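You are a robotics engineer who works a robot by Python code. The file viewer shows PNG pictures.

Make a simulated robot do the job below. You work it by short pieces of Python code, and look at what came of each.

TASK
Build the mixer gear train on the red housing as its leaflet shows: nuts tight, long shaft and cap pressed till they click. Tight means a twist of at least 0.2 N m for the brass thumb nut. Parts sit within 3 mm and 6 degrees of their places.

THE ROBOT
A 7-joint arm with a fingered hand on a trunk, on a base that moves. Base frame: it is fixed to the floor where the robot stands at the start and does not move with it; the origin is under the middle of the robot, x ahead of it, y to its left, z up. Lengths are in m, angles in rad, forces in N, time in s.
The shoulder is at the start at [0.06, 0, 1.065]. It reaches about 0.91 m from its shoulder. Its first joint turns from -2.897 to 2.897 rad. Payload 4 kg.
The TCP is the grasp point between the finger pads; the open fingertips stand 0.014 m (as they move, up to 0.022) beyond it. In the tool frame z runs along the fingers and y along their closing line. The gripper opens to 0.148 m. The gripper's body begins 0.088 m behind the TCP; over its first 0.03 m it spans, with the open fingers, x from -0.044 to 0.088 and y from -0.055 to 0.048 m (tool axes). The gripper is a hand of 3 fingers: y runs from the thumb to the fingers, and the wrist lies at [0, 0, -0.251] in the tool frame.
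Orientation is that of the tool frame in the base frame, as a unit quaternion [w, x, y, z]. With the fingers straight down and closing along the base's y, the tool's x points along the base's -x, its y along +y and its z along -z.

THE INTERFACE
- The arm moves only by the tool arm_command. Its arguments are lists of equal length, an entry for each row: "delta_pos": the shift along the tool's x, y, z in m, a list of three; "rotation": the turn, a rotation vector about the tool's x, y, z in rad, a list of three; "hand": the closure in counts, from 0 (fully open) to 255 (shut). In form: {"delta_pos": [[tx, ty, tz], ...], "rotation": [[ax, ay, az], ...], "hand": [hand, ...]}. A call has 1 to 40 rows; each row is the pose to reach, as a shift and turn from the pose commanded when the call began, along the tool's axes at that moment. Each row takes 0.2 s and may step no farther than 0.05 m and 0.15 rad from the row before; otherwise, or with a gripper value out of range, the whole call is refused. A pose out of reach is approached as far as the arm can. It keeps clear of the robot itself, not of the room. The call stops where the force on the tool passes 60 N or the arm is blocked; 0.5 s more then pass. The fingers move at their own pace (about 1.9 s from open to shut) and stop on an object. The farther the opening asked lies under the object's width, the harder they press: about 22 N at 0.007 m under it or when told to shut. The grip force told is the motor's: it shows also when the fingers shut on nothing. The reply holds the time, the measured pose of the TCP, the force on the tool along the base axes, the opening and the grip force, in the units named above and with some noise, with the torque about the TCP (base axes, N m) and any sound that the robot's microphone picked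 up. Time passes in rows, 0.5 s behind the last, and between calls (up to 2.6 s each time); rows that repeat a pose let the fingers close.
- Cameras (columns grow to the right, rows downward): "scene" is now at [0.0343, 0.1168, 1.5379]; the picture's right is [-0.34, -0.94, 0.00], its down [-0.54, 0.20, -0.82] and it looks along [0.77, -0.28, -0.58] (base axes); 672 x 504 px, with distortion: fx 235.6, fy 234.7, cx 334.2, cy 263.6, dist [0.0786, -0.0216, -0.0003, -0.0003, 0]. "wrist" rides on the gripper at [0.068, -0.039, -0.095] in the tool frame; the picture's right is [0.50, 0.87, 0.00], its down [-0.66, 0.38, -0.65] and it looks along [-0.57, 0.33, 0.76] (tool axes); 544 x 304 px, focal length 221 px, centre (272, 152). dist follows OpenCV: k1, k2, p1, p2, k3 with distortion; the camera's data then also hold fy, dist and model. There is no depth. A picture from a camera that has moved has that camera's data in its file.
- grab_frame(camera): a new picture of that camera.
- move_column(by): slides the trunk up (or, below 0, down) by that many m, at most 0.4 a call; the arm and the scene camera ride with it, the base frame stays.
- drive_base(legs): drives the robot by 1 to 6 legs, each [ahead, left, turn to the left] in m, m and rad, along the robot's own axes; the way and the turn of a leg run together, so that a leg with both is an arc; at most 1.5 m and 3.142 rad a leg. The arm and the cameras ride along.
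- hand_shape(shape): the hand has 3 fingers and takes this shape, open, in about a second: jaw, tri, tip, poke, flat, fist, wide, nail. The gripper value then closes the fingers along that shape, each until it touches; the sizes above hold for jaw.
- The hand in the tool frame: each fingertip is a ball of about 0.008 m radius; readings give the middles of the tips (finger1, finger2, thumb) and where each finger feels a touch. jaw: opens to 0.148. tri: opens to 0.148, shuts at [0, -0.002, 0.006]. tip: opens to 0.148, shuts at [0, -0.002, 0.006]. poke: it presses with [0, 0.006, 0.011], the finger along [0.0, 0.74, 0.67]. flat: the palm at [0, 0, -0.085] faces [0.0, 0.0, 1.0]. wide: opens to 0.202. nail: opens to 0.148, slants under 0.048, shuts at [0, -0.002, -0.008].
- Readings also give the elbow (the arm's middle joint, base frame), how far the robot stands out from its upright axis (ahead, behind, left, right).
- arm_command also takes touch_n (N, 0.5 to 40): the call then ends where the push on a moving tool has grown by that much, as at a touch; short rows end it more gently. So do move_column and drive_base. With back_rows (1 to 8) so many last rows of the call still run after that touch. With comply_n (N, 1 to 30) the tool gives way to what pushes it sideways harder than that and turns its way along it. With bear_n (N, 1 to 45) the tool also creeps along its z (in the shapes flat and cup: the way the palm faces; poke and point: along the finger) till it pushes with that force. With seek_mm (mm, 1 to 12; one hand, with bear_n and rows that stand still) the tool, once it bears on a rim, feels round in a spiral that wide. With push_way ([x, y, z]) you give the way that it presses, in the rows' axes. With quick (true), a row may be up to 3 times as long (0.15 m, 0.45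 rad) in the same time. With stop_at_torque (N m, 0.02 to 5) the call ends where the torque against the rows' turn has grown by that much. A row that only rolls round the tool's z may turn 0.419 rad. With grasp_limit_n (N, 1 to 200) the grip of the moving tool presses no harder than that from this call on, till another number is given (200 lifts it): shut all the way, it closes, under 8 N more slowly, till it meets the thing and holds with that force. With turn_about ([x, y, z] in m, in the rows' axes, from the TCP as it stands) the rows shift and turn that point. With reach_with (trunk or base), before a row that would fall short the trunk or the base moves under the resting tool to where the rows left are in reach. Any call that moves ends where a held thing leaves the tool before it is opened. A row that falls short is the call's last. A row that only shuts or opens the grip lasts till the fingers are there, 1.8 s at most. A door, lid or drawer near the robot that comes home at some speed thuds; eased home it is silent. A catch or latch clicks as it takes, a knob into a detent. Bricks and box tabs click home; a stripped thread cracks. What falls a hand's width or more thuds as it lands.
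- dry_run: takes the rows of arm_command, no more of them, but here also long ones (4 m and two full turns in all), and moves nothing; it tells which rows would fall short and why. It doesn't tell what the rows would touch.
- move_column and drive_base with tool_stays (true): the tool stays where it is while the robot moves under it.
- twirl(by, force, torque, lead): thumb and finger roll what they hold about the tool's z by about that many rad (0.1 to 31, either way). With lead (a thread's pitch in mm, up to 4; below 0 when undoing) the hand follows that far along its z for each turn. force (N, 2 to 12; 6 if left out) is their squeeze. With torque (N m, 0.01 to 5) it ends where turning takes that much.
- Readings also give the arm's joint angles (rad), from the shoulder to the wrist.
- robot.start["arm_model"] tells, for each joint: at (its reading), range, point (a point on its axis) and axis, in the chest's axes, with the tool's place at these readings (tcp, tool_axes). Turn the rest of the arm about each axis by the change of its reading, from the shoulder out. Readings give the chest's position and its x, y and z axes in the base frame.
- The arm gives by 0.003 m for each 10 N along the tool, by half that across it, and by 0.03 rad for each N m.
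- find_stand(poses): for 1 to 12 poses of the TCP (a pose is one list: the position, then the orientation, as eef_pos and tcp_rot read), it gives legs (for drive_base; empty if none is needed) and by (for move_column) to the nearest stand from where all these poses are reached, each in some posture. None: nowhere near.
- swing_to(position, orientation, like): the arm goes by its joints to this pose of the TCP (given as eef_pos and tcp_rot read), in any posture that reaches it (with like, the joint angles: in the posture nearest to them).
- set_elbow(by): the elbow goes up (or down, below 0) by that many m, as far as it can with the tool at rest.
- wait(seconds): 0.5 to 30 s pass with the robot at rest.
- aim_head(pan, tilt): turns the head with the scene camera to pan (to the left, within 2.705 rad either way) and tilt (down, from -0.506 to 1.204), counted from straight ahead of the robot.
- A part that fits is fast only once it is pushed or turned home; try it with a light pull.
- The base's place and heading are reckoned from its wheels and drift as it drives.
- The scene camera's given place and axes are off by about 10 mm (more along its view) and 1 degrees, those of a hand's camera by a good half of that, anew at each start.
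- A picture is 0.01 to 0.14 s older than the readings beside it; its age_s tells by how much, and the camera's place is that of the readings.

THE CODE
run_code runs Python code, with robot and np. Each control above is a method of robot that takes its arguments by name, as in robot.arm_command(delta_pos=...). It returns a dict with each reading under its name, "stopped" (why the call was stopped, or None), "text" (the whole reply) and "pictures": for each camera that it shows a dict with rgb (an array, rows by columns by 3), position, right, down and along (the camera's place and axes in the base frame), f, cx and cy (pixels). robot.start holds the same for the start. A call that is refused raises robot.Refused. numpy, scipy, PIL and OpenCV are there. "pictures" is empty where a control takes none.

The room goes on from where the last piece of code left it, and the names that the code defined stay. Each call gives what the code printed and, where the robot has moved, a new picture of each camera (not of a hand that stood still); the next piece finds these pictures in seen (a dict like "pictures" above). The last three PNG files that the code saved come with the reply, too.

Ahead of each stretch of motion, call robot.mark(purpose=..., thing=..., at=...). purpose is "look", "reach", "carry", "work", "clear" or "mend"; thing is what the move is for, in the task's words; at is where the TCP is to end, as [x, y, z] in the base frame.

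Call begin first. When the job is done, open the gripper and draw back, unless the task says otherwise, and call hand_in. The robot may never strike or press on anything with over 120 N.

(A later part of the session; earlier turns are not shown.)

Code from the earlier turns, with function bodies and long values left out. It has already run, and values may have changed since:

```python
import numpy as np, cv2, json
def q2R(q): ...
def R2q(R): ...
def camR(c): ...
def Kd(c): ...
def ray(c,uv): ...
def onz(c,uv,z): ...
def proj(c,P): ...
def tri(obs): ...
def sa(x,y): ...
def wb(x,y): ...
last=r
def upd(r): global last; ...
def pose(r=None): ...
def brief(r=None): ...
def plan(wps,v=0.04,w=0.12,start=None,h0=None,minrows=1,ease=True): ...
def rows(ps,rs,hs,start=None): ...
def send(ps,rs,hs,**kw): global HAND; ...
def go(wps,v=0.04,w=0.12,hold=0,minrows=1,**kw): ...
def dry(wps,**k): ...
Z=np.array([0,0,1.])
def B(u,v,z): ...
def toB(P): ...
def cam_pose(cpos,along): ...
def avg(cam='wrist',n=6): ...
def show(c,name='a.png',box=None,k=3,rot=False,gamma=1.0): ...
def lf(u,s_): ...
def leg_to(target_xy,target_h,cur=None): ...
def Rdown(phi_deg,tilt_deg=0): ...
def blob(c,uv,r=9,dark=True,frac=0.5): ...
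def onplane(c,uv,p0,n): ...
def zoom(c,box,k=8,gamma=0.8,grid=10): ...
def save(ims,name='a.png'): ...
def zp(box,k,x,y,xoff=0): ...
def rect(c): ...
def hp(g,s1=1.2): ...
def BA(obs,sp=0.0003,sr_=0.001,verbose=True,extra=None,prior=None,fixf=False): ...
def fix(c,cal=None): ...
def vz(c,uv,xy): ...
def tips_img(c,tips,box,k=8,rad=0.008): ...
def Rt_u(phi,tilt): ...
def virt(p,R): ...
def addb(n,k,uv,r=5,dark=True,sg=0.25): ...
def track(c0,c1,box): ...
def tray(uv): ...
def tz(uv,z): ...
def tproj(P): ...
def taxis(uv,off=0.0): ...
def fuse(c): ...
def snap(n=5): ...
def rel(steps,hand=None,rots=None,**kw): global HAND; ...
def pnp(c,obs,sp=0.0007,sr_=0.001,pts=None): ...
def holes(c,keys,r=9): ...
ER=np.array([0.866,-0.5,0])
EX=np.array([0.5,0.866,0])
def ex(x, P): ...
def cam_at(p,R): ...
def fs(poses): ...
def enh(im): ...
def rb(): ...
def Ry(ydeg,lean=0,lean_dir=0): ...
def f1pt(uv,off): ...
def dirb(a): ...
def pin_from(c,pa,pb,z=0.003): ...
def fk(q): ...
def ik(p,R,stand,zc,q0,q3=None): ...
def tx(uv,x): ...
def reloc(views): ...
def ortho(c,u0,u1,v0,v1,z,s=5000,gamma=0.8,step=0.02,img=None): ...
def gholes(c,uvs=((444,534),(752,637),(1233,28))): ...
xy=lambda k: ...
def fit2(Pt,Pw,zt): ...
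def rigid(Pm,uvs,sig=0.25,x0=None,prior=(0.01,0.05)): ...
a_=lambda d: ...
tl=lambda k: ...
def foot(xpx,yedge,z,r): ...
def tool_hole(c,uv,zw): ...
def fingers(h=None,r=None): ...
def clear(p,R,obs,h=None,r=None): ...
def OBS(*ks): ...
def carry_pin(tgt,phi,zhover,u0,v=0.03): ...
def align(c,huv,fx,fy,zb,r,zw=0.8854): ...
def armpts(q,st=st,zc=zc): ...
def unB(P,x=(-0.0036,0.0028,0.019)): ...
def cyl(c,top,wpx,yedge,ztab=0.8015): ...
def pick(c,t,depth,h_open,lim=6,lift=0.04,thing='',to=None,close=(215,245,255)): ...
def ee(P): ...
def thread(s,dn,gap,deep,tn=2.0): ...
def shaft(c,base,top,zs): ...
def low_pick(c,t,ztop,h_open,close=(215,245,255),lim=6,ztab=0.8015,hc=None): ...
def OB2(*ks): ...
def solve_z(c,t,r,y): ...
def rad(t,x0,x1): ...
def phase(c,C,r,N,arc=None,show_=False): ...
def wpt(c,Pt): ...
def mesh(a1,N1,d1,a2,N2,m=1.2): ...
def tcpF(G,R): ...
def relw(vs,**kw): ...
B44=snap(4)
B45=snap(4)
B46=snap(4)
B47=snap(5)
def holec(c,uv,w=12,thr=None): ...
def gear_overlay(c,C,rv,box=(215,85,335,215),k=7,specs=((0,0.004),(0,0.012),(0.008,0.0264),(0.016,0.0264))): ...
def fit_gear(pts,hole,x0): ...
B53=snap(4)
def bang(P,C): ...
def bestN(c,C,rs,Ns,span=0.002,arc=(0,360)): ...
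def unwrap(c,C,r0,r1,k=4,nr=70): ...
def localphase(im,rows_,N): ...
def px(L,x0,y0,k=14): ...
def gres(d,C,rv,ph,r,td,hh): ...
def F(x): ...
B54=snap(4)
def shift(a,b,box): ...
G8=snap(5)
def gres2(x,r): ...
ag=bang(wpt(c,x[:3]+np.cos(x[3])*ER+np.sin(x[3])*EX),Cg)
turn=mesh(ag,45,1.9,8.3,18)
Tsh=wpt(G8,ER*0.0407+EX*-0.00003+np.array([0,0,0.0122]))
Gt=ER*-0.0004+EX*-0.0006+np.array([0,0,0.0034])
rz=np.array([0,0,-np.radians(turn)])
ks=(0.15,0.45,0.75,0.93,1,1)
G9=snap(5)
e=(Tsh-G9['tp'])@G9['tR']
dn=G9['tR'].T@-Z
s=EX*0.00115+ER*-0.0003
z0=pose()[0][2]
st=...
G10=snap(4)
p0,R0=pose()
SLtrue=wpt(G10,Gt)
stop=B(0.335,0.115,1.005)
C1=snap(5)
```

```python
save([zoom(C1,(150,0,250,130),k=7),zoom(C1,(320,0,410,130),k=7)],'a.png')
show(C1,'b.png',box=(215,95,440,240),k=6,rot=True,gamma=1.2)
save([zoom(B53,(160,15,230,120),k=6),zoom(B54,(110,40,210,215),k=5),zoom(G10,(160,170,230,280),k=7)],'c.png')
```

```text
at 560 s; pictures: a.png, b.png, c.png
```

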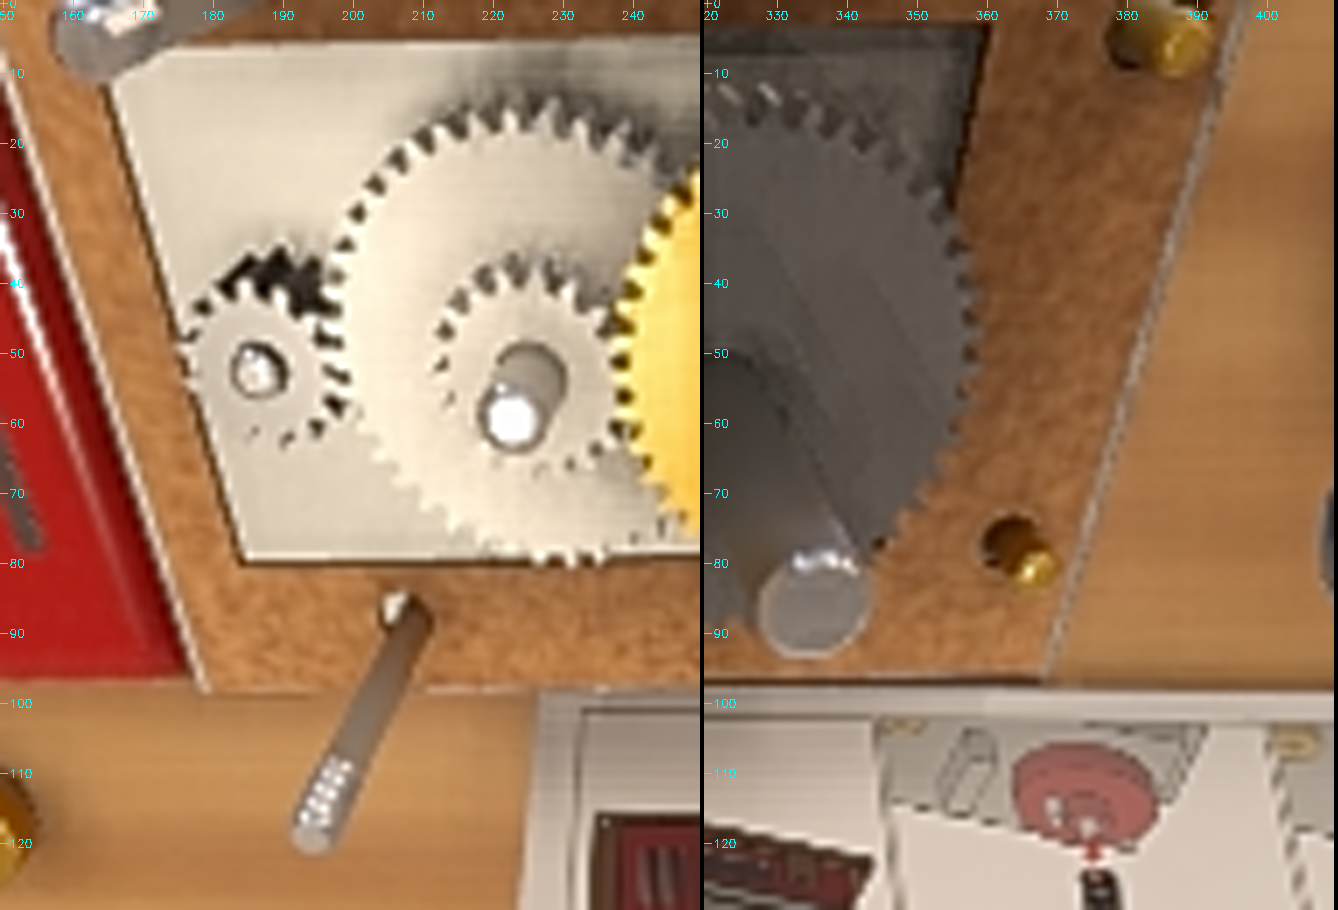

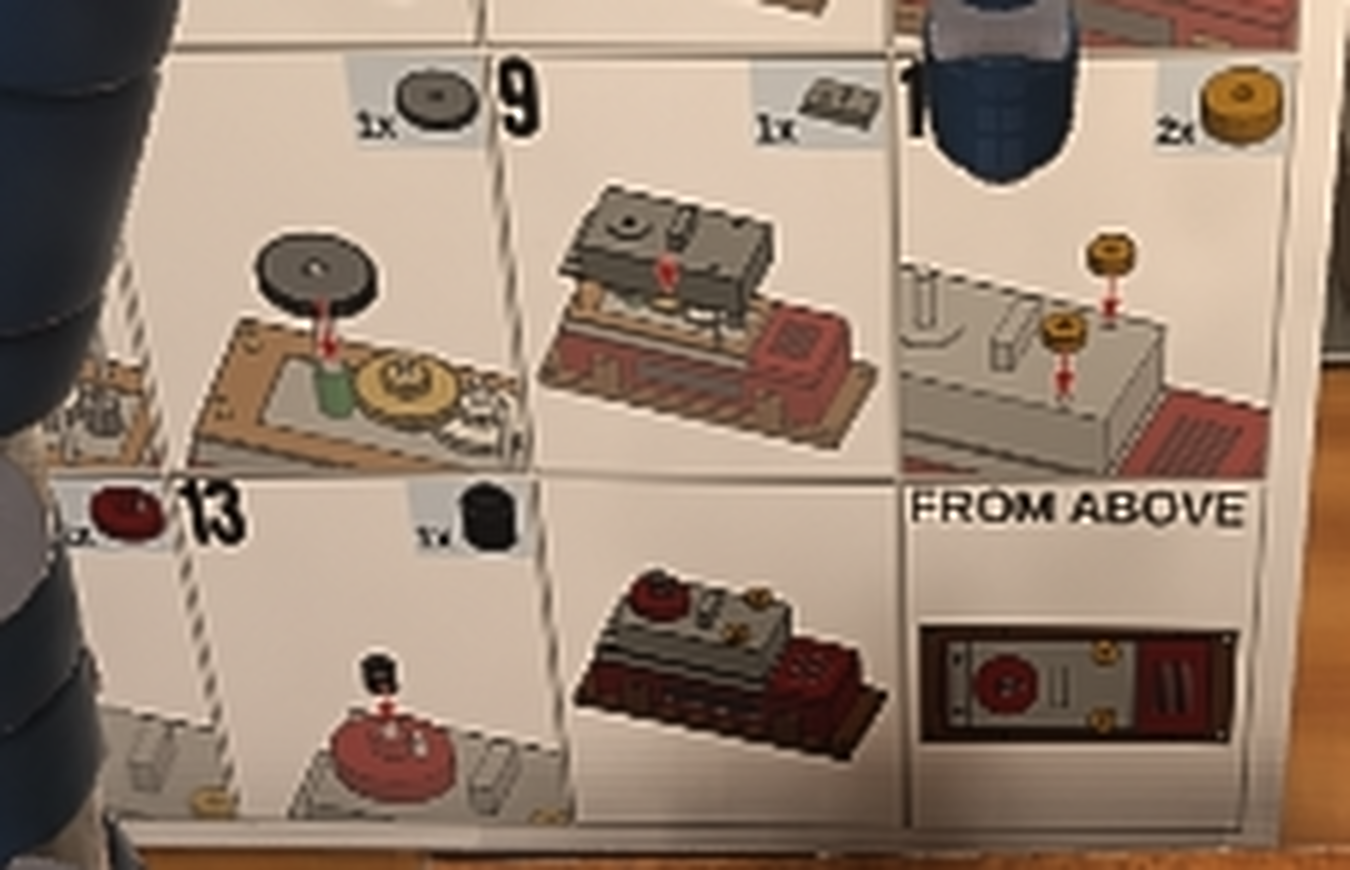

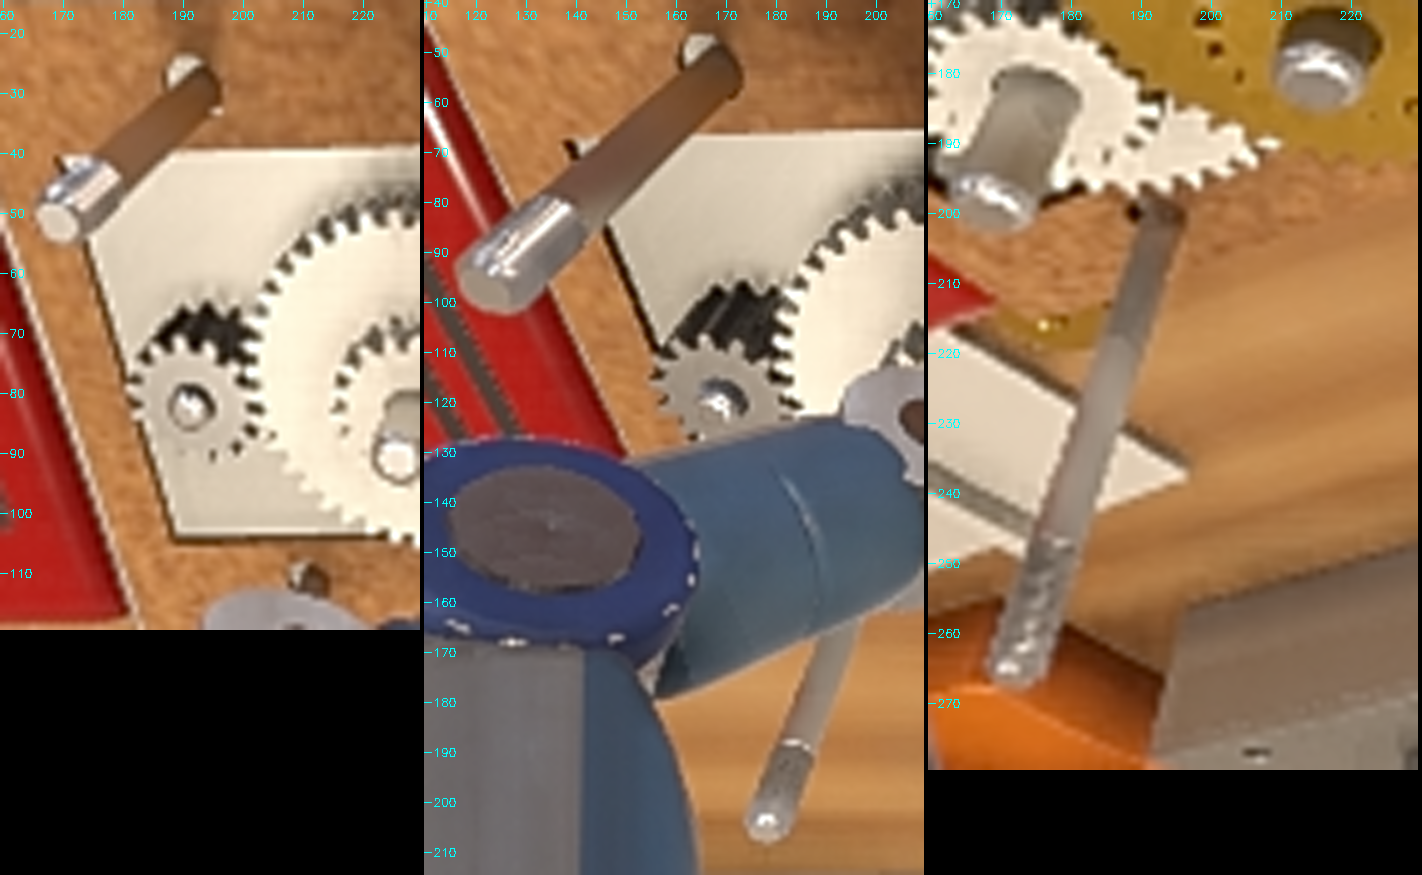

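```python
H={}
def T_(n,obs,z=None):
    P,e=tri([(fix(c_),uv) for c_,uv in obs]); print(n,toB(P),e); 
    if z: print('   ',[np.round(toB(onz(fix(c_),uv,z))[:2],4).tolist() for c_,uv in obs])
    H[n]=P
T_('sF',[(B53,(169.2,51.5)),(B54,(122.8,96.7)),(C1,(162.5,6.3)),(G8,(109.0,80.0))],0.9435)
T_('sB',[(C1,(194.0,119.0)),(B54,(178.0,205.0)),(G10,(171.7,265.5))],0.9435)
T_('L',[(C1,(335.2,86.5)),(B54,(362.3,201)),(G8,(276.3,65.7))],0.9725)
T_('dB',[(C1,(366.7,80.6)),(B53,(362.5,103.3)),(G8,(355.0,28.0))],0.8987)
T_('dF',[(C1,(387.5,6.0)),(B53,(381.3,39.5)),(B54,(421,68))],0.8987)
print(np.linalg.norm((H['sF']-H['sB'])[:2]),np.linalg.norm((H['sF']-H['L'])[:2]),np.linalg.norm((H['sB']-H['L'])[:2]),bang((H['sF']+H['sB'])/2,H['L']),bang(H['sB'],H['sF']))
cc=fix(C1)
print('handle',toB(onz(cc,(163,208),0.865)),toB(onz(cc,(166,224),0.865)),'boss',toB(onz(cc,(195,212.5),0.848)))
```

```text
sF [0.4041 0.0577 0.9424] [0.0006, 0.0006, 0.0006, 0.0005]
    [[0.4042, 0.057], [0.404, 0.0576], [0.4031, 0.0577], [0.4026, 0.0577]]
sB [0.4007 0.1345 0.9454] [0.0007, 0.0006, 0.0006]
    [[0.4014, 0.1365], [0.4014, 0.1363], [0.4054, 0.1376]]
L [0.2992 0.0936 0.9717] [0.0003, 0.0004, 0.0005]
    [[0.2992, 0.0933], [0.2998, 0.0919], [0.2996, 0.0937]]
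dB [0.2458 0.1231 0.892 ] [0.001, 0.0016, 0.0016]
    [[0.2478, 0.1207], [0.249, 0.1176], [0.248, 0.1221]]
dF [0.2483 0.0616 0.8959] [0.0004, 0.0007, 0.0003]
    [[0.2495, 0.0616], [0.2498, 0.0602], [0.2501, 0.0608]]
0.07684502115036392 0.1108876709024798 0.10938951717049672 1.3816453570291716 92.57360583494157
handle [0.5305 0.3785 0.865 ] [0.5413 0.4326 0.865 ] boss [0.4855 0.4178 0.848 ]
at 560 s; pictures: none, as the robot has not moved
```

```python
robot.mark(purpose='reach',thing='cover',at=list(map(float,B(0.535,0.418,0.862))))
RC=Rdown(122)
wp=[(B(0.465,0.17,1.0),Rdown(100),70),(B(0.53,0.30,0.965),Rdown(114),150),(B(0.535,0.413,0.915),RC,180)]
dry(wp,v=0.045)
q=np.array(last['joint angles'])
for p_,R_,_ in wp+[(B(0.535,0.418,0.86),RC,0)]:
    q,e,el,wr=ik(p_,R_,st0 if 'st0' in globals() else (*rb()[0],rb()[1]),last['chest position'][2],q,q3=-1.0); print(np.round(q,2),round(e,3),el,wr)
```

```text
every row is in reach
fingertips at the last pose, as now bent (base frame): [[0.926, -0.213, 0.91], [0.982, -0.082, 0.911], [1.066, -0.195, 0.911]]
[-0.8   0.45 -1.01  2.02 -2.66 -0.93  1.45] 0.0 [ 0.3539 -0.0857  1.4186] [0.4651 0.17   1.2507]
[-0.45  0.91 -0.99  1.48 -2.34 -1.19  1.  ] 0.0 [0.3572 0.0422 1.3137] [0.5301 0.3    1.2157]
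[-0.17  1.3  -1.    0.73 -2.18 -1.42  1.1 ] 0.0 [0.4257 0.1077 1.194 ] [0.5351 0.413  1.1657]
[-0.15  1.41 -1.    0.68 -2.13 -1.36  1.11] 0.0 [0.431  0.1135 1.1596] [0.5351 0.418  1.1107]
at 560 s; pictures: scene, wrist
```

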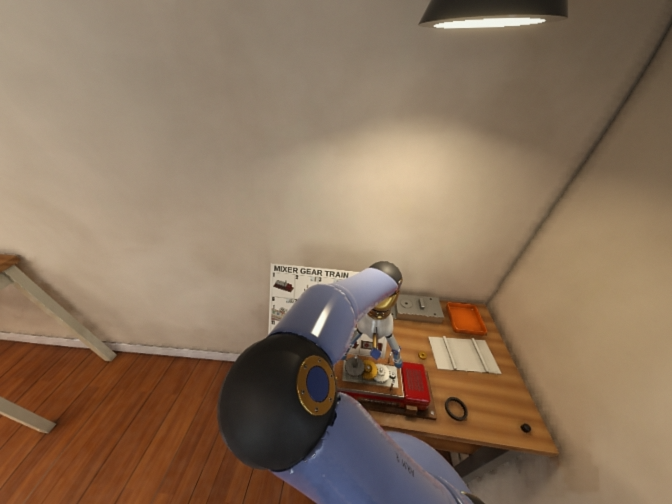

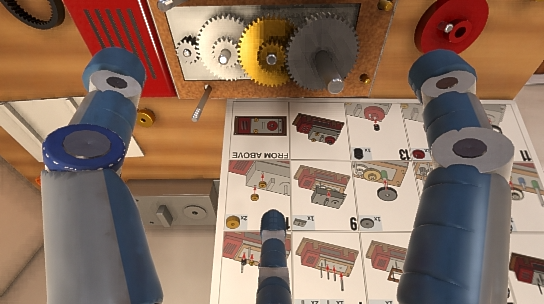

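```python
go(wp,v=0.045)
print(toB(pose()[0]),last['joint angles'],toB(last['elbow']),last['fingertips'])
C2=snap(5); show(C2,'a.png',k=2,gamma=0.8)
```

```text
t 562.6 pos [0.9923, -0.164, 0.9161] F [-0.4, 0.3, 0.3] T [0.0, 0.01, 0.0] w 0.0437 gf 0.1 stop None
   | joints allow a turn about the tool's z of: [1.92, -4.189]
[0.5363 0.4128 0.9161] [-0.168, 1.269, -0.939, 0.766, -2.241, -1.393, 1.096] [0.4258 0.1085 1.2013] [[0.0251, 0.014, 0.0051], [-0.0239, 0.0141, 0.0053], [0.0001, -0.0291, 0.0043]]
at 563 s; pictures: scene, wrist, a.png
```

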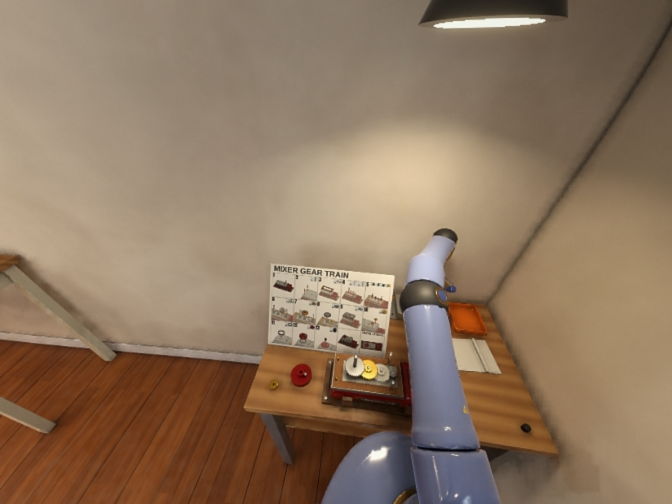

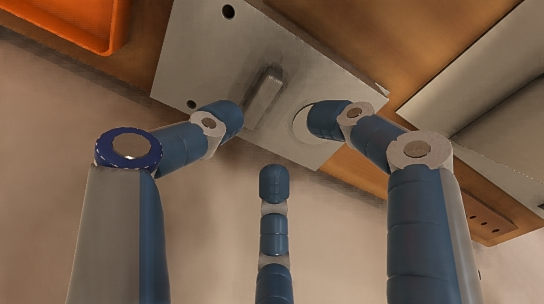

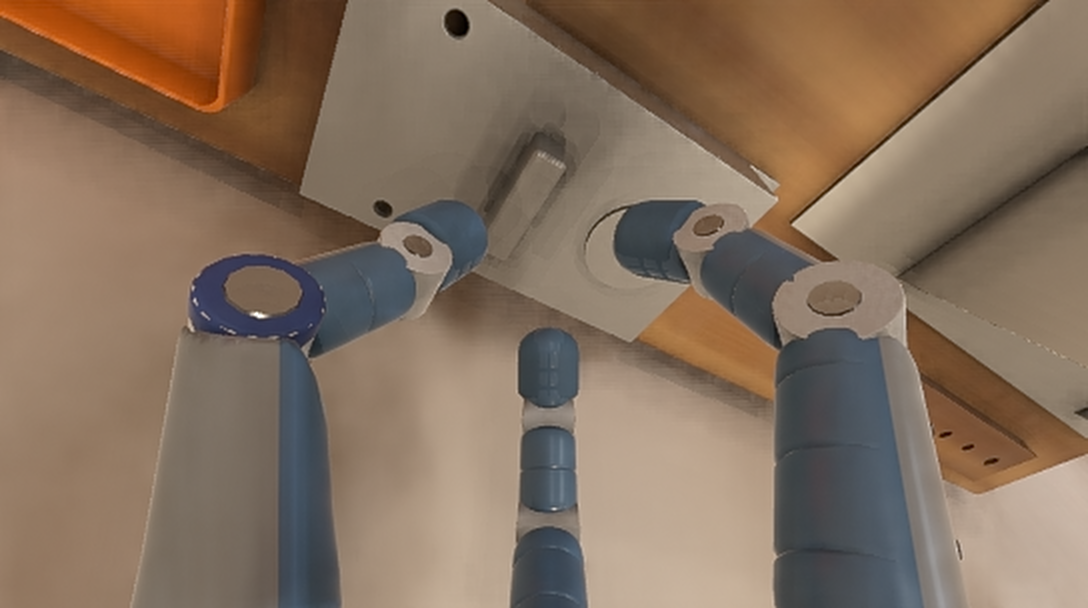

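```python
save([zoom(C2,(140,0,400,180),k=5,gamma=0.9)],'a.png')
save([zoom(C2,(230,55,300,145),k=9,gamma=1.0),zoom(B46,(15,90,125,160),k=7,gamma=0.9)],'b.png')
save([zoom(B47,(0,0,260,260),k=4,gamma=0.9)],'c.png')
```

```text
at 563 s; pictures: a.png, b.png, c.png
```

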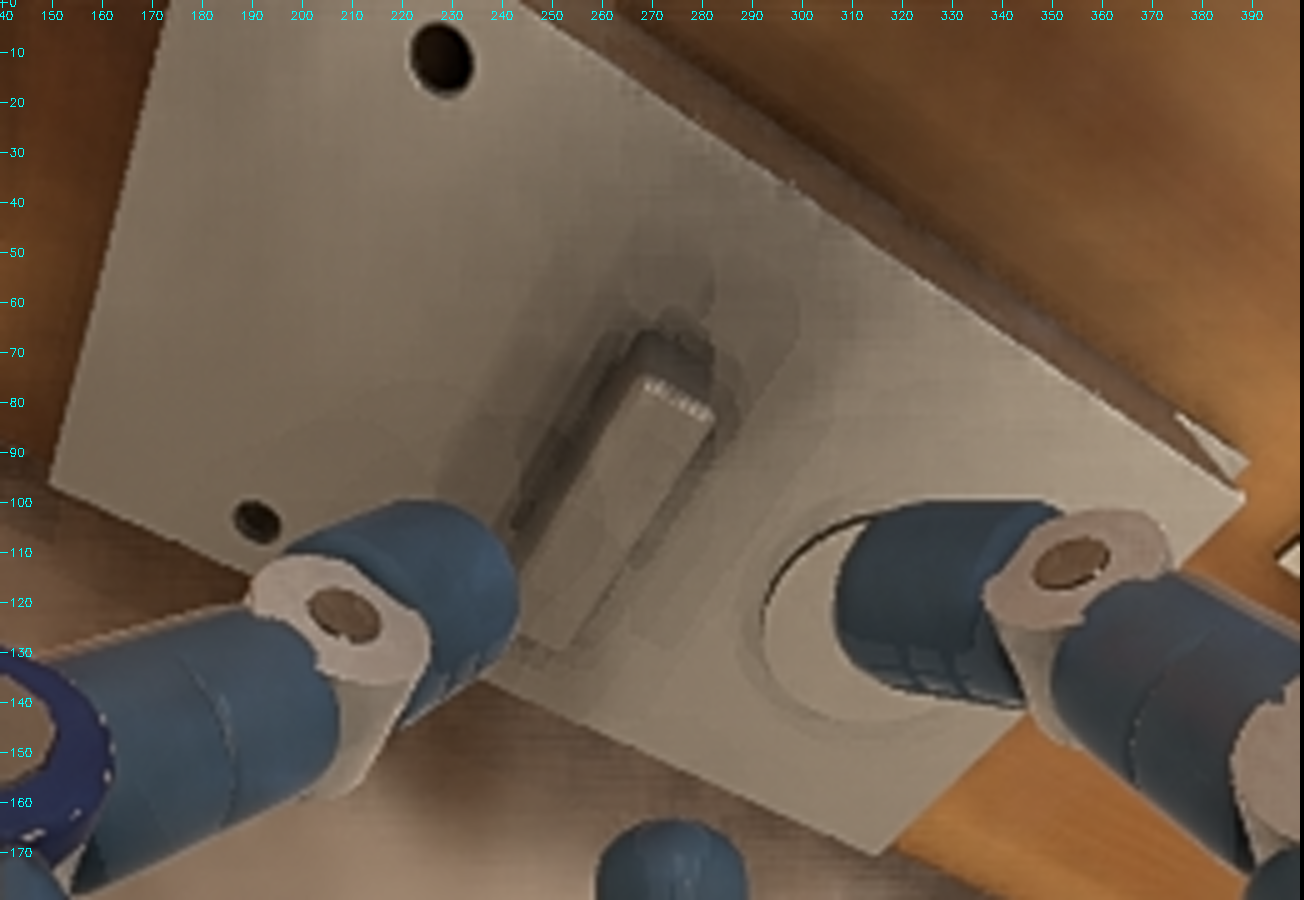

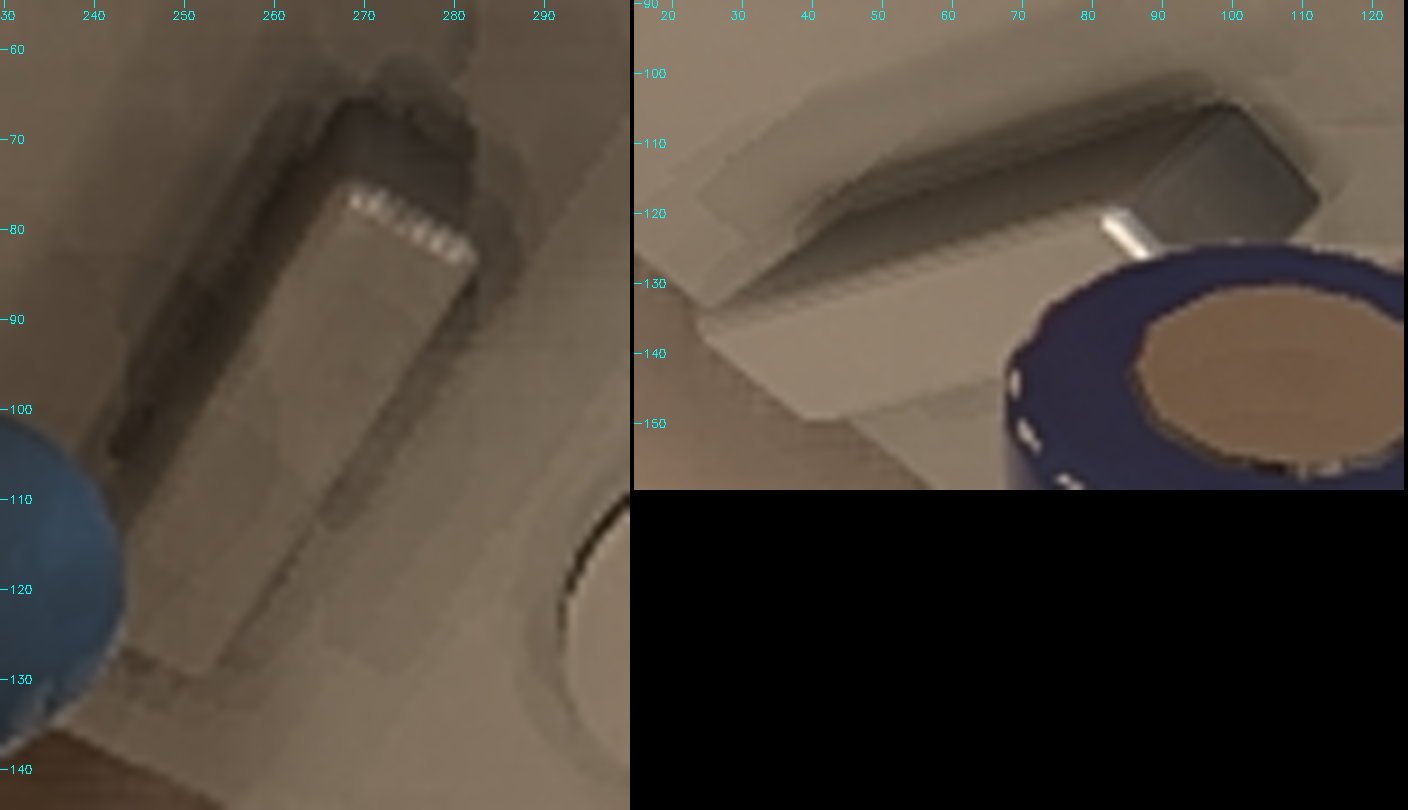

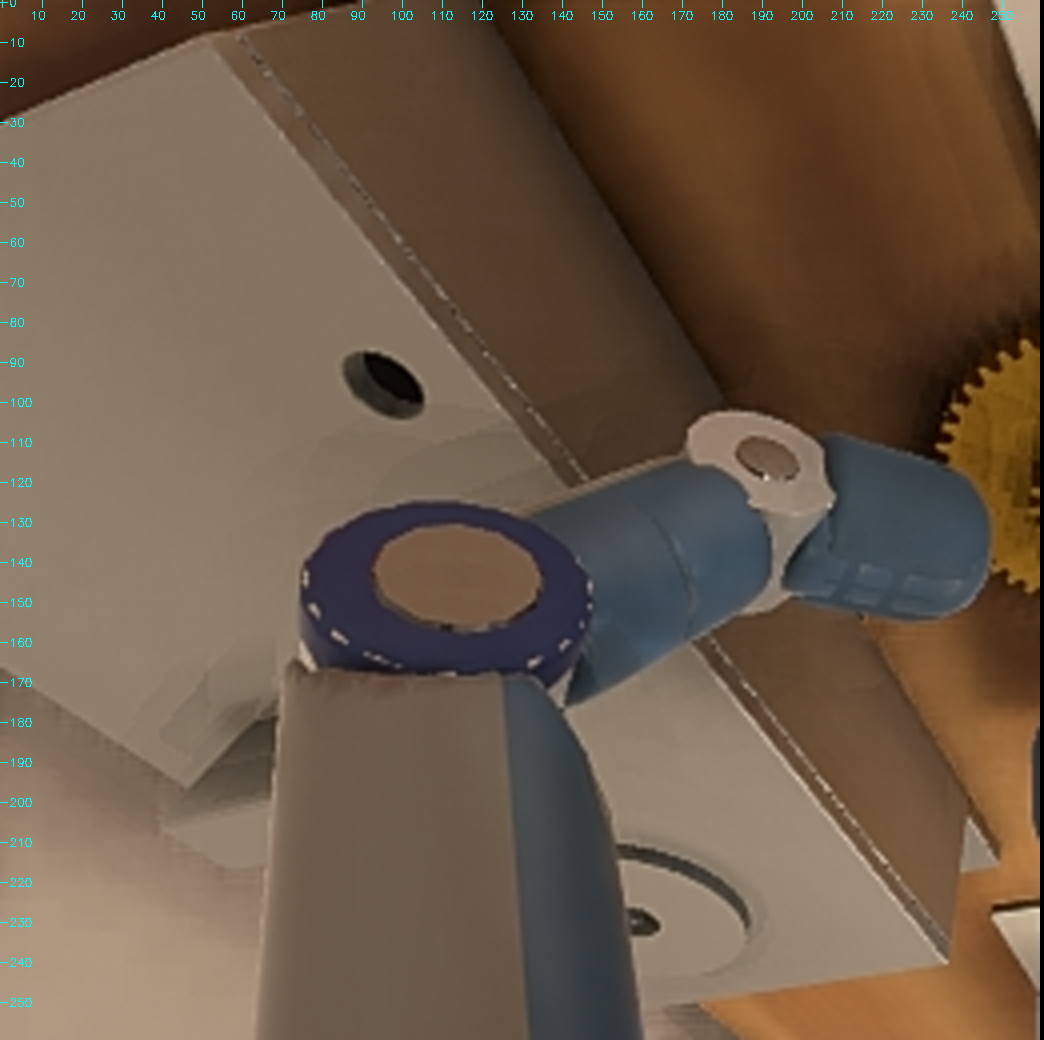

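```python
T_('hF',[(C2,(228.0,11.5)),(B47,(95.0,95.3)),(B46,(68.7,31.5)),(B45,(99.5,20.0))],0.844)
T_('cFL',[(C2,(388.5,98.8)),(B47,(236.2,239.8)),(B46,(208.0,188.0)),(B45,(235.5,196.5))],0.844)
T_('hdl_tFR',[(C2,(267.8,75.3)),(B46,(81.5,119.8))])
T_('hdl_tBL',[(C2,(252.0,129.8)),(B46,(39.5,149.3))])
T_('hdl_bFR',[(C2,(268.0,65.3)),(B46,(98.5,104.2))])
cc=fix(C2)
for zt in (0.842,0.844):
    print(zt)
    for n,uv in [('cBR',(149.3,96.3)),('cBL',(315,170.5)),('cFL',(388.5,98.8)),('hF',(228,11.5)),('hB',(191.1,103.9)),('eF',(244,0)),('eR',(172.5,0)),('hdl_bFR',(268,65.3)),('hdl_bFL',(282,72.5))]: print(' ',n,toB(onz(cc,uv,zt)))
for zt in (0.862,0.866):
    print(zt)
    for n,uv in [('FR',(267.8,75.0)),('FL',(282.5,82.8)),('BL',(252,129.8)),('R',(244.5,112))]: print(' ',n,toB(onz(cc,uv,zt)))
```

```text
hF [0.5907 0.3846 0.8422] [0.0003, 0.0003, 0.0002, 0.0007]
    [[0.5908, 0.3841], [0.5913, 0.3825], [0.5909, 0.3831], [0.59, 0.3835]]
cFL [0.4487 0.3686 0.8421] [0.0004, 0.0003, 0.0009, 0.0015]
    [[0.4506, 0.3686], [0.4524, 0.3672], [0.4521, 0.3666], [0.4489, 0.3675]]
hdl_tFR [0.5501 0.3995 0.8628] [0.0002, 0.0002]
hdl_tBL [0.5371 0.4458 0.8626] [0.0002, 0.0002]
hdl_bFR [0.5506 0.3991 0.845 ] [0.0, 0.0]
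0.842
  cBR [0.6206 0.4758 0.842 ]
  cBL [0.445  0.4699 0.842 ]
  cFL [0.449  0.3688 0.842 ]
  hF [0.591  0.3845 0.842 ]
  hB [0.5885 0.4638 0.842 ]
  eF [0.585  0.3732 0.842 ]
  eR [0.6237 0.3979 0.842 ]
  hdl_bFR [0.5501 0.4001 0.842 ]
  hdl_bFL [0.5379 0.3989 0.842 ]
0.844
  cBR [0.6201 0.4743 0.844 ]
  cBL [0.4466 0.4684 0.844 ]
  cFL [0.4506 0.3686 0.844 ]
  hF [0.5908 0.3841 0.844 ]
  hB [0.5884 0.4624 0.844 ]
  eF [0.585  0.3729 0.844 ]
  eR [0.6232 0.3973 0.844 ]
  hdl_bFR [0.5504 0.3995 0.844 ]
  hdl_bFL [0.5384 0.3983 0.844 ]
0.862
  FR [0.5502 0.3996 0.862 ]
  FL [0.5384 0.3987 0.862 ]
  BL [0.5367 0.4462 0.862 ]
  R [0.55   0.4345 0.862 ]
0.866
  FR [0.5511 0.3982 0.866 ]
  FL [0.5396 0.3974 0.866 ]
  BL [0.5379 0.4435 0.866 ]
  R [0.5508 0.4321 0.866 ]
at 563 s; pictures: none, as the robot has not moved
```

```python
RC=Rdown(212.0)
robot.mark(purpose='reach',thing='cover',at=list(map(float,B(0.534,0.403,0.835))))
wp=[(B(0.535,0.378,0.905),RC,120)]
dry(wp,w=0.14)
go(wp,w=0.14)
print(toB(pose()[0]),last['joint angles'],toB(last['elbow']))
C3=snap(4); show(C3,'a.png',k=2,gamma=0.8)
```

```text
every row is in reach
fingertips at the last pose, as now bent (base frame): [[0.993, -0.217, 0.9], [0.948, -0.198, 0.9], [0.987, -0.168, 0.9]]
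t 565.5 pos [0.9763, -0.1948, 0.9069] F [0.5, 0.6, -0.3] T [-0.01, -0.03, -0.02] w 0.0772 gf 0.0 stop None
   | joints allow a turn about the tool's z of: [3.665, -2.618]
[0.535  0.3781 0.9069] [-0.211, 1.11, -0.749, 1.072, -2.426, -1.196, -0.522] [0.4071 0.0929 1.2491]
at 565 s; pictures: scene, wrist, a.png
```

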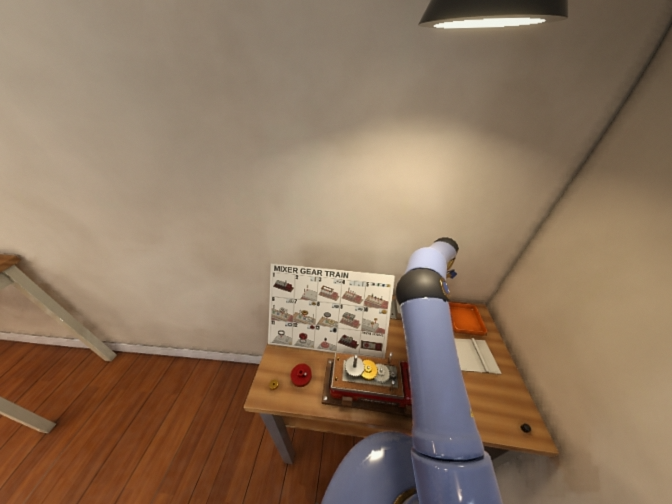

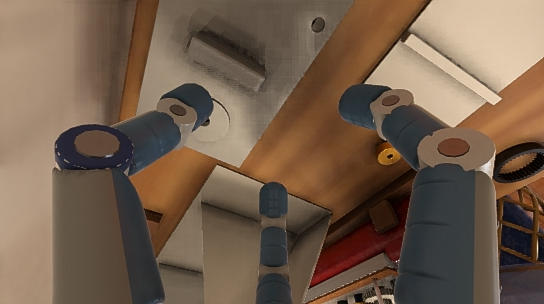

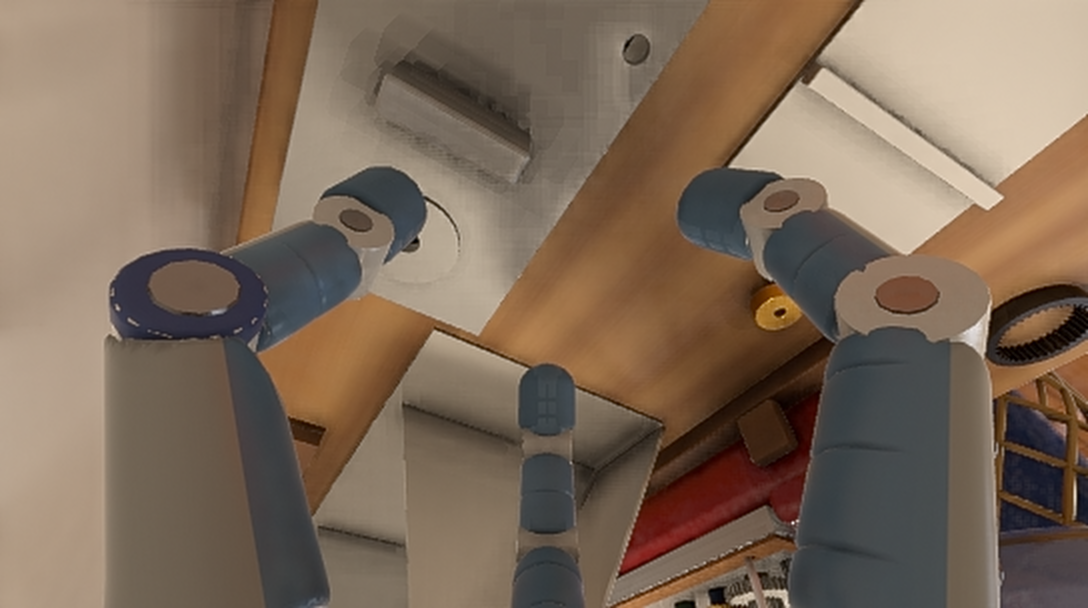

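```python
cc=fix(C3)
for uv in [(137.5,0),(118,118)]: print('bench edge',toB(onz(cc,uv,0.8)))
print('hF',toB(onz(cc,(318,24.3),0.843)),'FL',toB(onz(cc,(240,167.5),0.843)),'front',toB(onz(cc,(354.5,0),0.843)),'back',toB(onz(cc,(158.5,0),0.843)),toB(onz(cc,(135,120),0.843)))
p,R=pose(); print('thumb when wide',toB(p+R@np.array([0,-0.117,-0.012])))
upd(robot.hand_shape(shape='wide')); HAND=0; brief(); print(last['fingertips'])
C4=snap(3); show(C4,'a.png',k=2,gamma=0.8)
```

```text
bench edge [0.5265 0.4977 0.8   ]
bench edge [0.4037 0.4943 0.8   ]
hF [0.5906 0.3817 0.843 ] FL [0.4485 0.3647 0.843 ] front [0.6123 0.3716 0.843 ] back [0.5491 0.4712 0.843 ] [0.4511 0.4666 0.843 ]
thumb when wide [0.5312 0.495  0.9194]
t 566.4 pos [0.9763, -0.1948, 0.9067] F [0.1, 0.3, 0.1] T [-0.01, 0.02, -0.01] w 0.1707 gf 0.1 stop None
[[0.0931, 0.0532, -0.0094], [-0.0945, 0.0542, -0.0111], [0.0, -0.1061, -0.0104]]
at 566 s; pictures: scene, wrist, a.png
```

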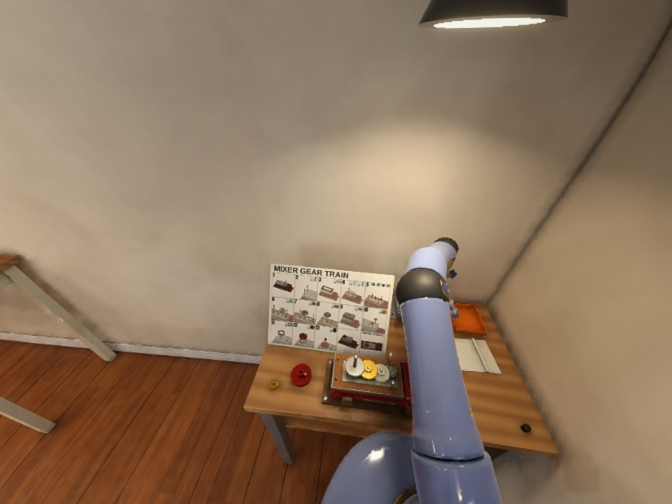

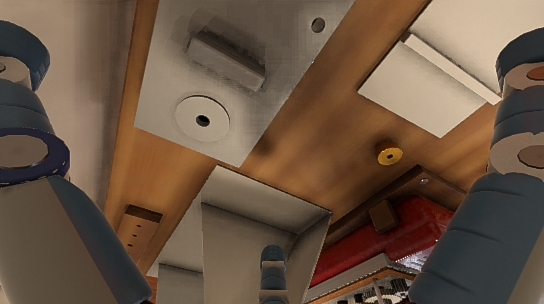

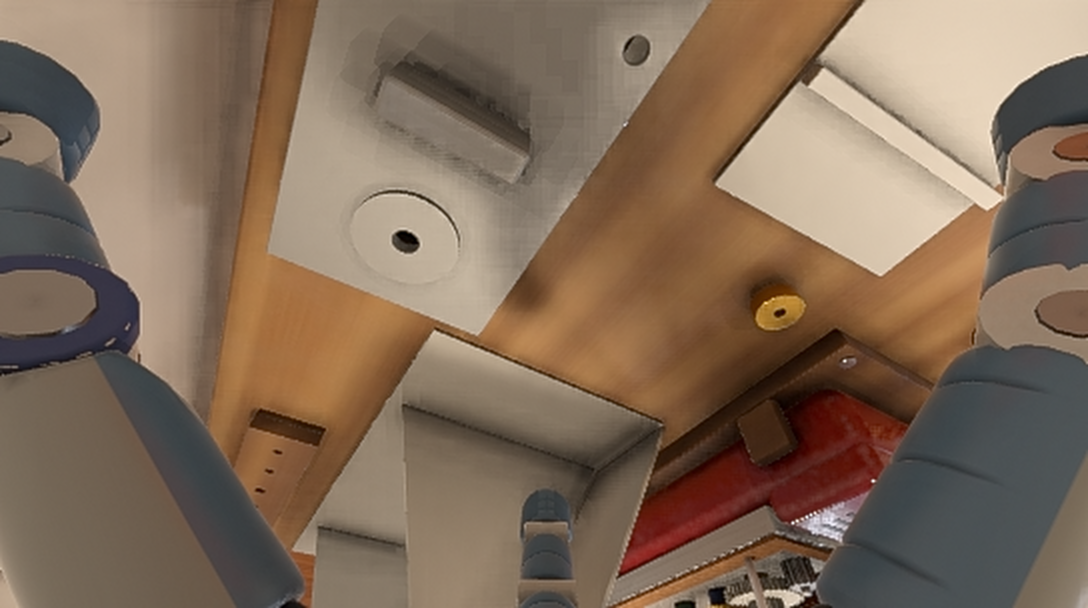

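```python
RC=Rdown(212.4)
go([(B(0.534,0.385,0.89),RC,45),(B(0.533,0.3995,0.866),RC,55)],v=0.02,grasp_limit_n=200)
print(toB(pose()[0]),last['joint angles'],last['fingertips'])
C5=snap(5); show(C5,'a.png',k=2,gamma=0.8)
```

```text
t 567.9 pos [0.9822, -0.1746, 0.8645] F [-1.0, -0.6, -1.7] T [0.02, -0.01, 0.01] w 0.16 gf 0.0 stop None
   | joints allow a turn about the tool's z of: [3.491, -2.618]
[0.5317 0.3989 0.8645] [-0.157, 1.243, -0.726, 0.902, -2.405, -1.21, -0.482] [[0.0761, 0.0437, 0.0029], [-0.0755, 0.0437, 0.0031], [0.0, -0.0881, 0.0039]]
at 568 s; pictures: scene, wrist, a.png
```

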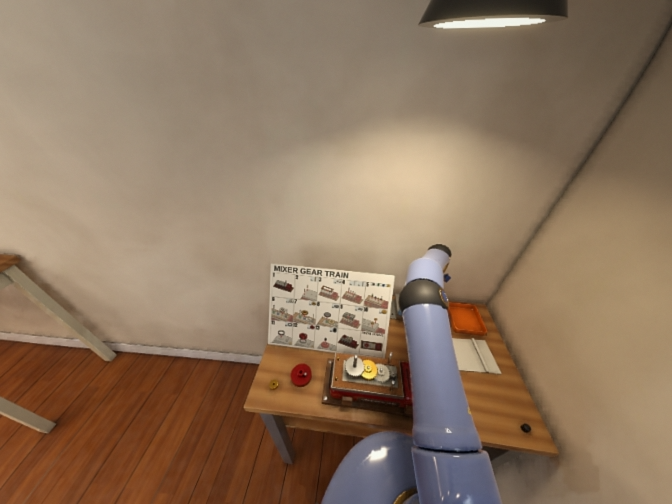

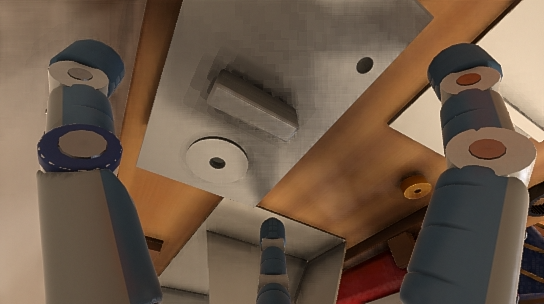

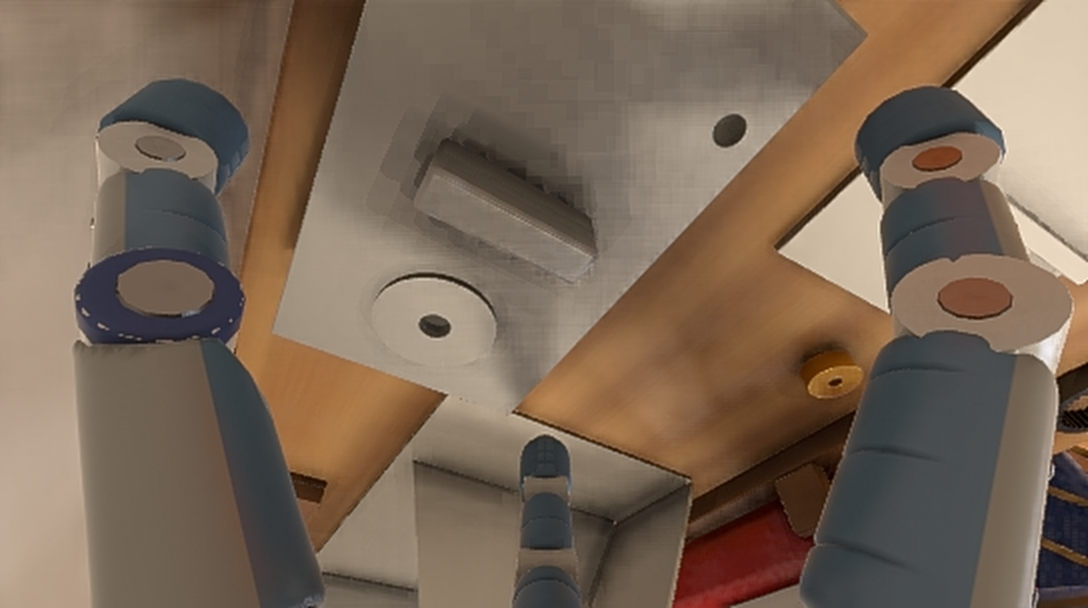

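```python
def edge(c,p0,p1,n=12,w=4):
    """sub-pixel points of the strongest edge near the segment"""
    g=c['rgb'].astype(np.float32); p0=np.array(p0,float);p1=np.array(p1,float);d=(p1-p0)/np.linalg.norm(p1-p0);nn=np.array([-d[1],d[0]]);out=[]
    for k in np.linspace(0,1,n):
        q=p0+(p1-p0)*k;s=np.arange(-w,w+.01,0.25);t=np.arange(-3,3.1,1)
        Q=(q+s[None,:,None]*nn+t[:,None,None]*d).astype(np.float32)
        pr=cv2.remap(g,Q[...,0],Q[...,1],cv2.INTER_CUBIC).mean(0);gr=np.linalg.norm(np.gradient(pr,axis=0),axis=1)
        i=gr.argmax();m=(abs(s-s[i])<=1.0);out.append(q+nn*(s[m]@gr[m]**2)/(gr[m]**2).sum())
    return np.array(out)
c=C5
eF=edge(c,(425,27),(262,200));eB=edge(c,(180,5),(138,160))
for zt in (0.843,0.845):
    A=np.array([tool_hole(c,uv,zt) for uv in eF]);Bk=np.array([tool_hole(c,uv,zt) for uv in eB])
    a=np.polyfit(A[:,0],A[:,1],1);b=np.polyfit(Bk[:,0],Bk[:,1],1)
    print(zt,'front y',a[1]*1e3,np.degrees(a[0]),'back y',b[1]*1e3,np.degrees(b[0]),'width',(a[1]-b[1])*1e3,'z',A[:,2].mean())
    for n,uv in [('FL',(255.5,206.3)),('BL',(135.8,166)),('FR',(433.3,18)),('hF',(364.8,65))]: print('  ',n,tool_hole(c,uv,zt),toB(onz(fix(c),uv,zt)))
    print('   boss',tool_hole(c,(216.8,162.5),zt+0.003))
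T_('boss',[(C4,(202.6,120.5)),(C5,(216.8,162.5)),(B45,(157.5,182.5)),(B44,(176,179.5))])
T_('hF2',[(C4,(318,24.5)),(C5,(364.8,65))]);T_('FL2',[(C4,(240,167.5)),(C5,(255.5,206.3))])
print(c['tR'].T@-Z)
```

```text
0.843 front y 31.280814477774324 0.9564730857598698 back y -69.81169655151098 0.6478248542817049 width 101.0925110292853 z 0.02159786362928984
   FL [-0.0842  0.0306  0.0216] [0.4492 0.3651 0.843 ]
   BL [-0.0844 -0.0706  0.0214] [0.4441 0.466  0.843 ]
   FR [0.0881 0.0328 0.0216] [0.6213 0.3711 0.843 ]
   hF [0.0565 0.0215 0.0216] [0.5892 0.3808 0.843 ]
   boss [-0.0473 -0.0202  0.0185]
0.845 front y 30.016047785392615 0.9564730857598615 back y -69.3533016248396 0.6478248542816781 width 99.36934941023222 z 0.01959478723263899
   FL [-0.0816  0.0293  0.0196] [0.4517 0.3664 0.845 ]
   BL [-0.0818 -0.0701  0.0194] [0.4467 0.4657 0.845 ]
   FR [0.0877 0.0315 0.0196] [0.6209 0.3723 0.845 ]
   hF [0.0567 0.0204 0.0196] [0.5894 0.3819 0.845 ]
   boss [-0.0452 -0.0205  0.0165]
boss [0.486  0.418  0.8484] [0.0002, 0.0001, 0.0006, 0.0005]
hF2 [0.5901 0.382  0.8452] [0.0007, 0.0007]
FL2 [0.448  0.3646 0.8422] [0.0001, 0.0001]
[ 0.     -0.0024  1.    ]
at 568 s; pictures: none, as the robot has not moved
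```

```python
dn=c['tR'].T@-Z; s=np.array([-0.003,-0.0008,0]); rz=np.array([0,0,np.radians(0.8)])
ds=(0.003,0.008,0.013,0.018,0.023,0.028,0.031)
rel([s*min(1,0.5*(i+1))+dn*d for i,d in enumerate(ds)],rots=[rz*min(1,0.5*(i+1)) for i in range(len(ds))],touch_n=4)
if not last['stopped']:
    rel([[0,0,0]]*4,hand=[72,82,90,90])
print(toB(pose()[0]),last['fingertips'])
C6=snap(4); show(C6,'a.png',k=2,gamma=0.8)
```

```text
t 569.7 pos [0.9808, -0.1723, 0.833] F [-0.4, -0.7, 0.7] T [0.0, 0.01, 0.0] w 0.1543 gf 0.0 stop None
   | joints allow a turn about the tool's z of: [3.491, -2.618]
t 571.9 pos [0.9807, -0.1724, 0.8333] F [-1.1, -1.6, 0.1] T [-0.04, 0.06, 0.04] w 0.1283 gf 3.5 stop None
   | mean force: [-0.12, -0.45, 0.45]
   | touch: [[0.0588, 0.0292, 0.0035], [-0.0577, 0.0298, 0.0031], [0.0007, -0.0691, -0.0101]]
   | joints allow a turn about the tool's z of: [3.491, -2.618]
[0.5294 0.4002 0.8333] [[0.0584, 0.0373, 0.0087], [-0.0576, 0.0364, 0.0083], [-0.0002, -0.078, 0.006]]
at 572 s; pictures: scene, wrist, a.png
```

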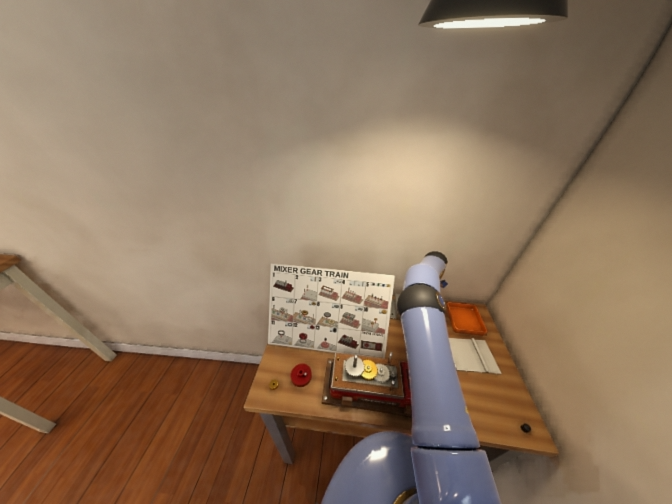

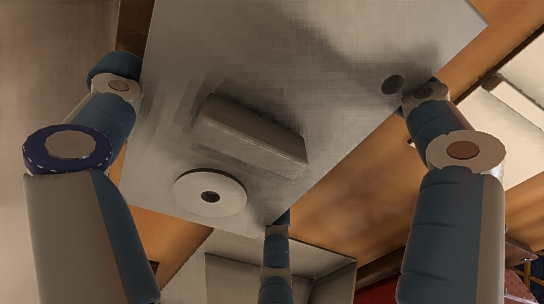

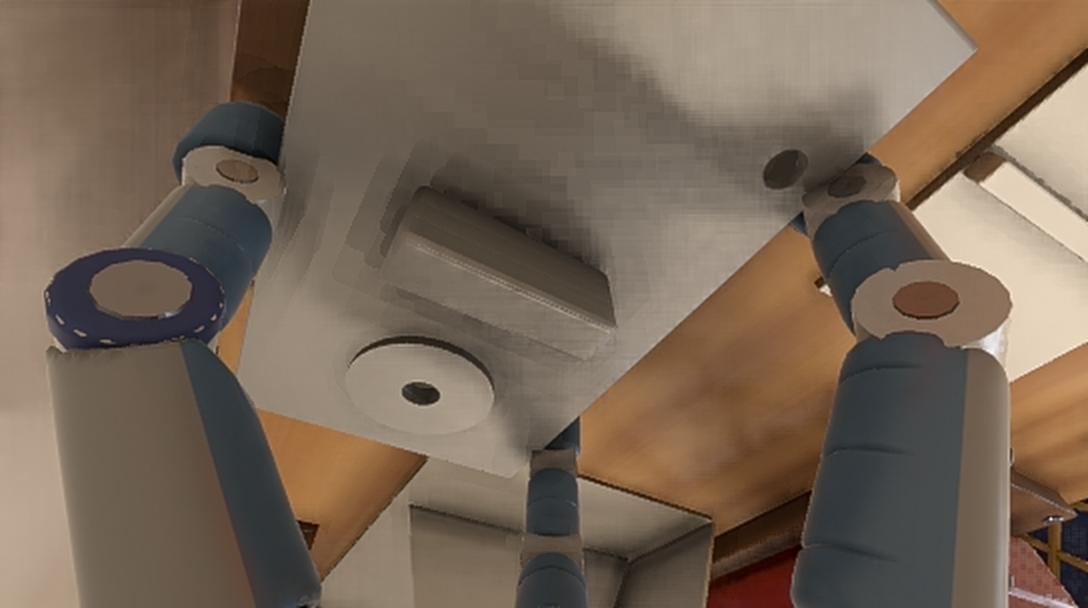

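```python
rel([[0,0,0]]*4,hand=[100,108,108,108])
print(toB(pose()[0]),last['fingertips'])
C7=snap(3); show(C7,'a.png',k=2,gamma=0.8)
```

```text
t 573.4 pos [0.9805, -0.1725, 0.8335] F [-0.7, -2.3, 1.5] T [-0.3, 0.12, 0.04] w 0.1242 gf 22.3 stop None
   | mean force: [-0.55, -1.18, 0.63]
   | touch: [[0.0491, 0.0291, 0.0068], [-0.05, 0.0304, 0.0071], [0.0, -0.0695, -0.0098]]
   | joints allow a turn about the tool's z of: [3.491, -2.618]
[0.5293 0.4001 0.8335] [[0.0483, 0.0337, 0.009], [-0.0483, 0.0348, 0.0095], [-0.0007, -0.076, 0.0059]]
at 573 s; pictures: scene, wrist, a.png
```

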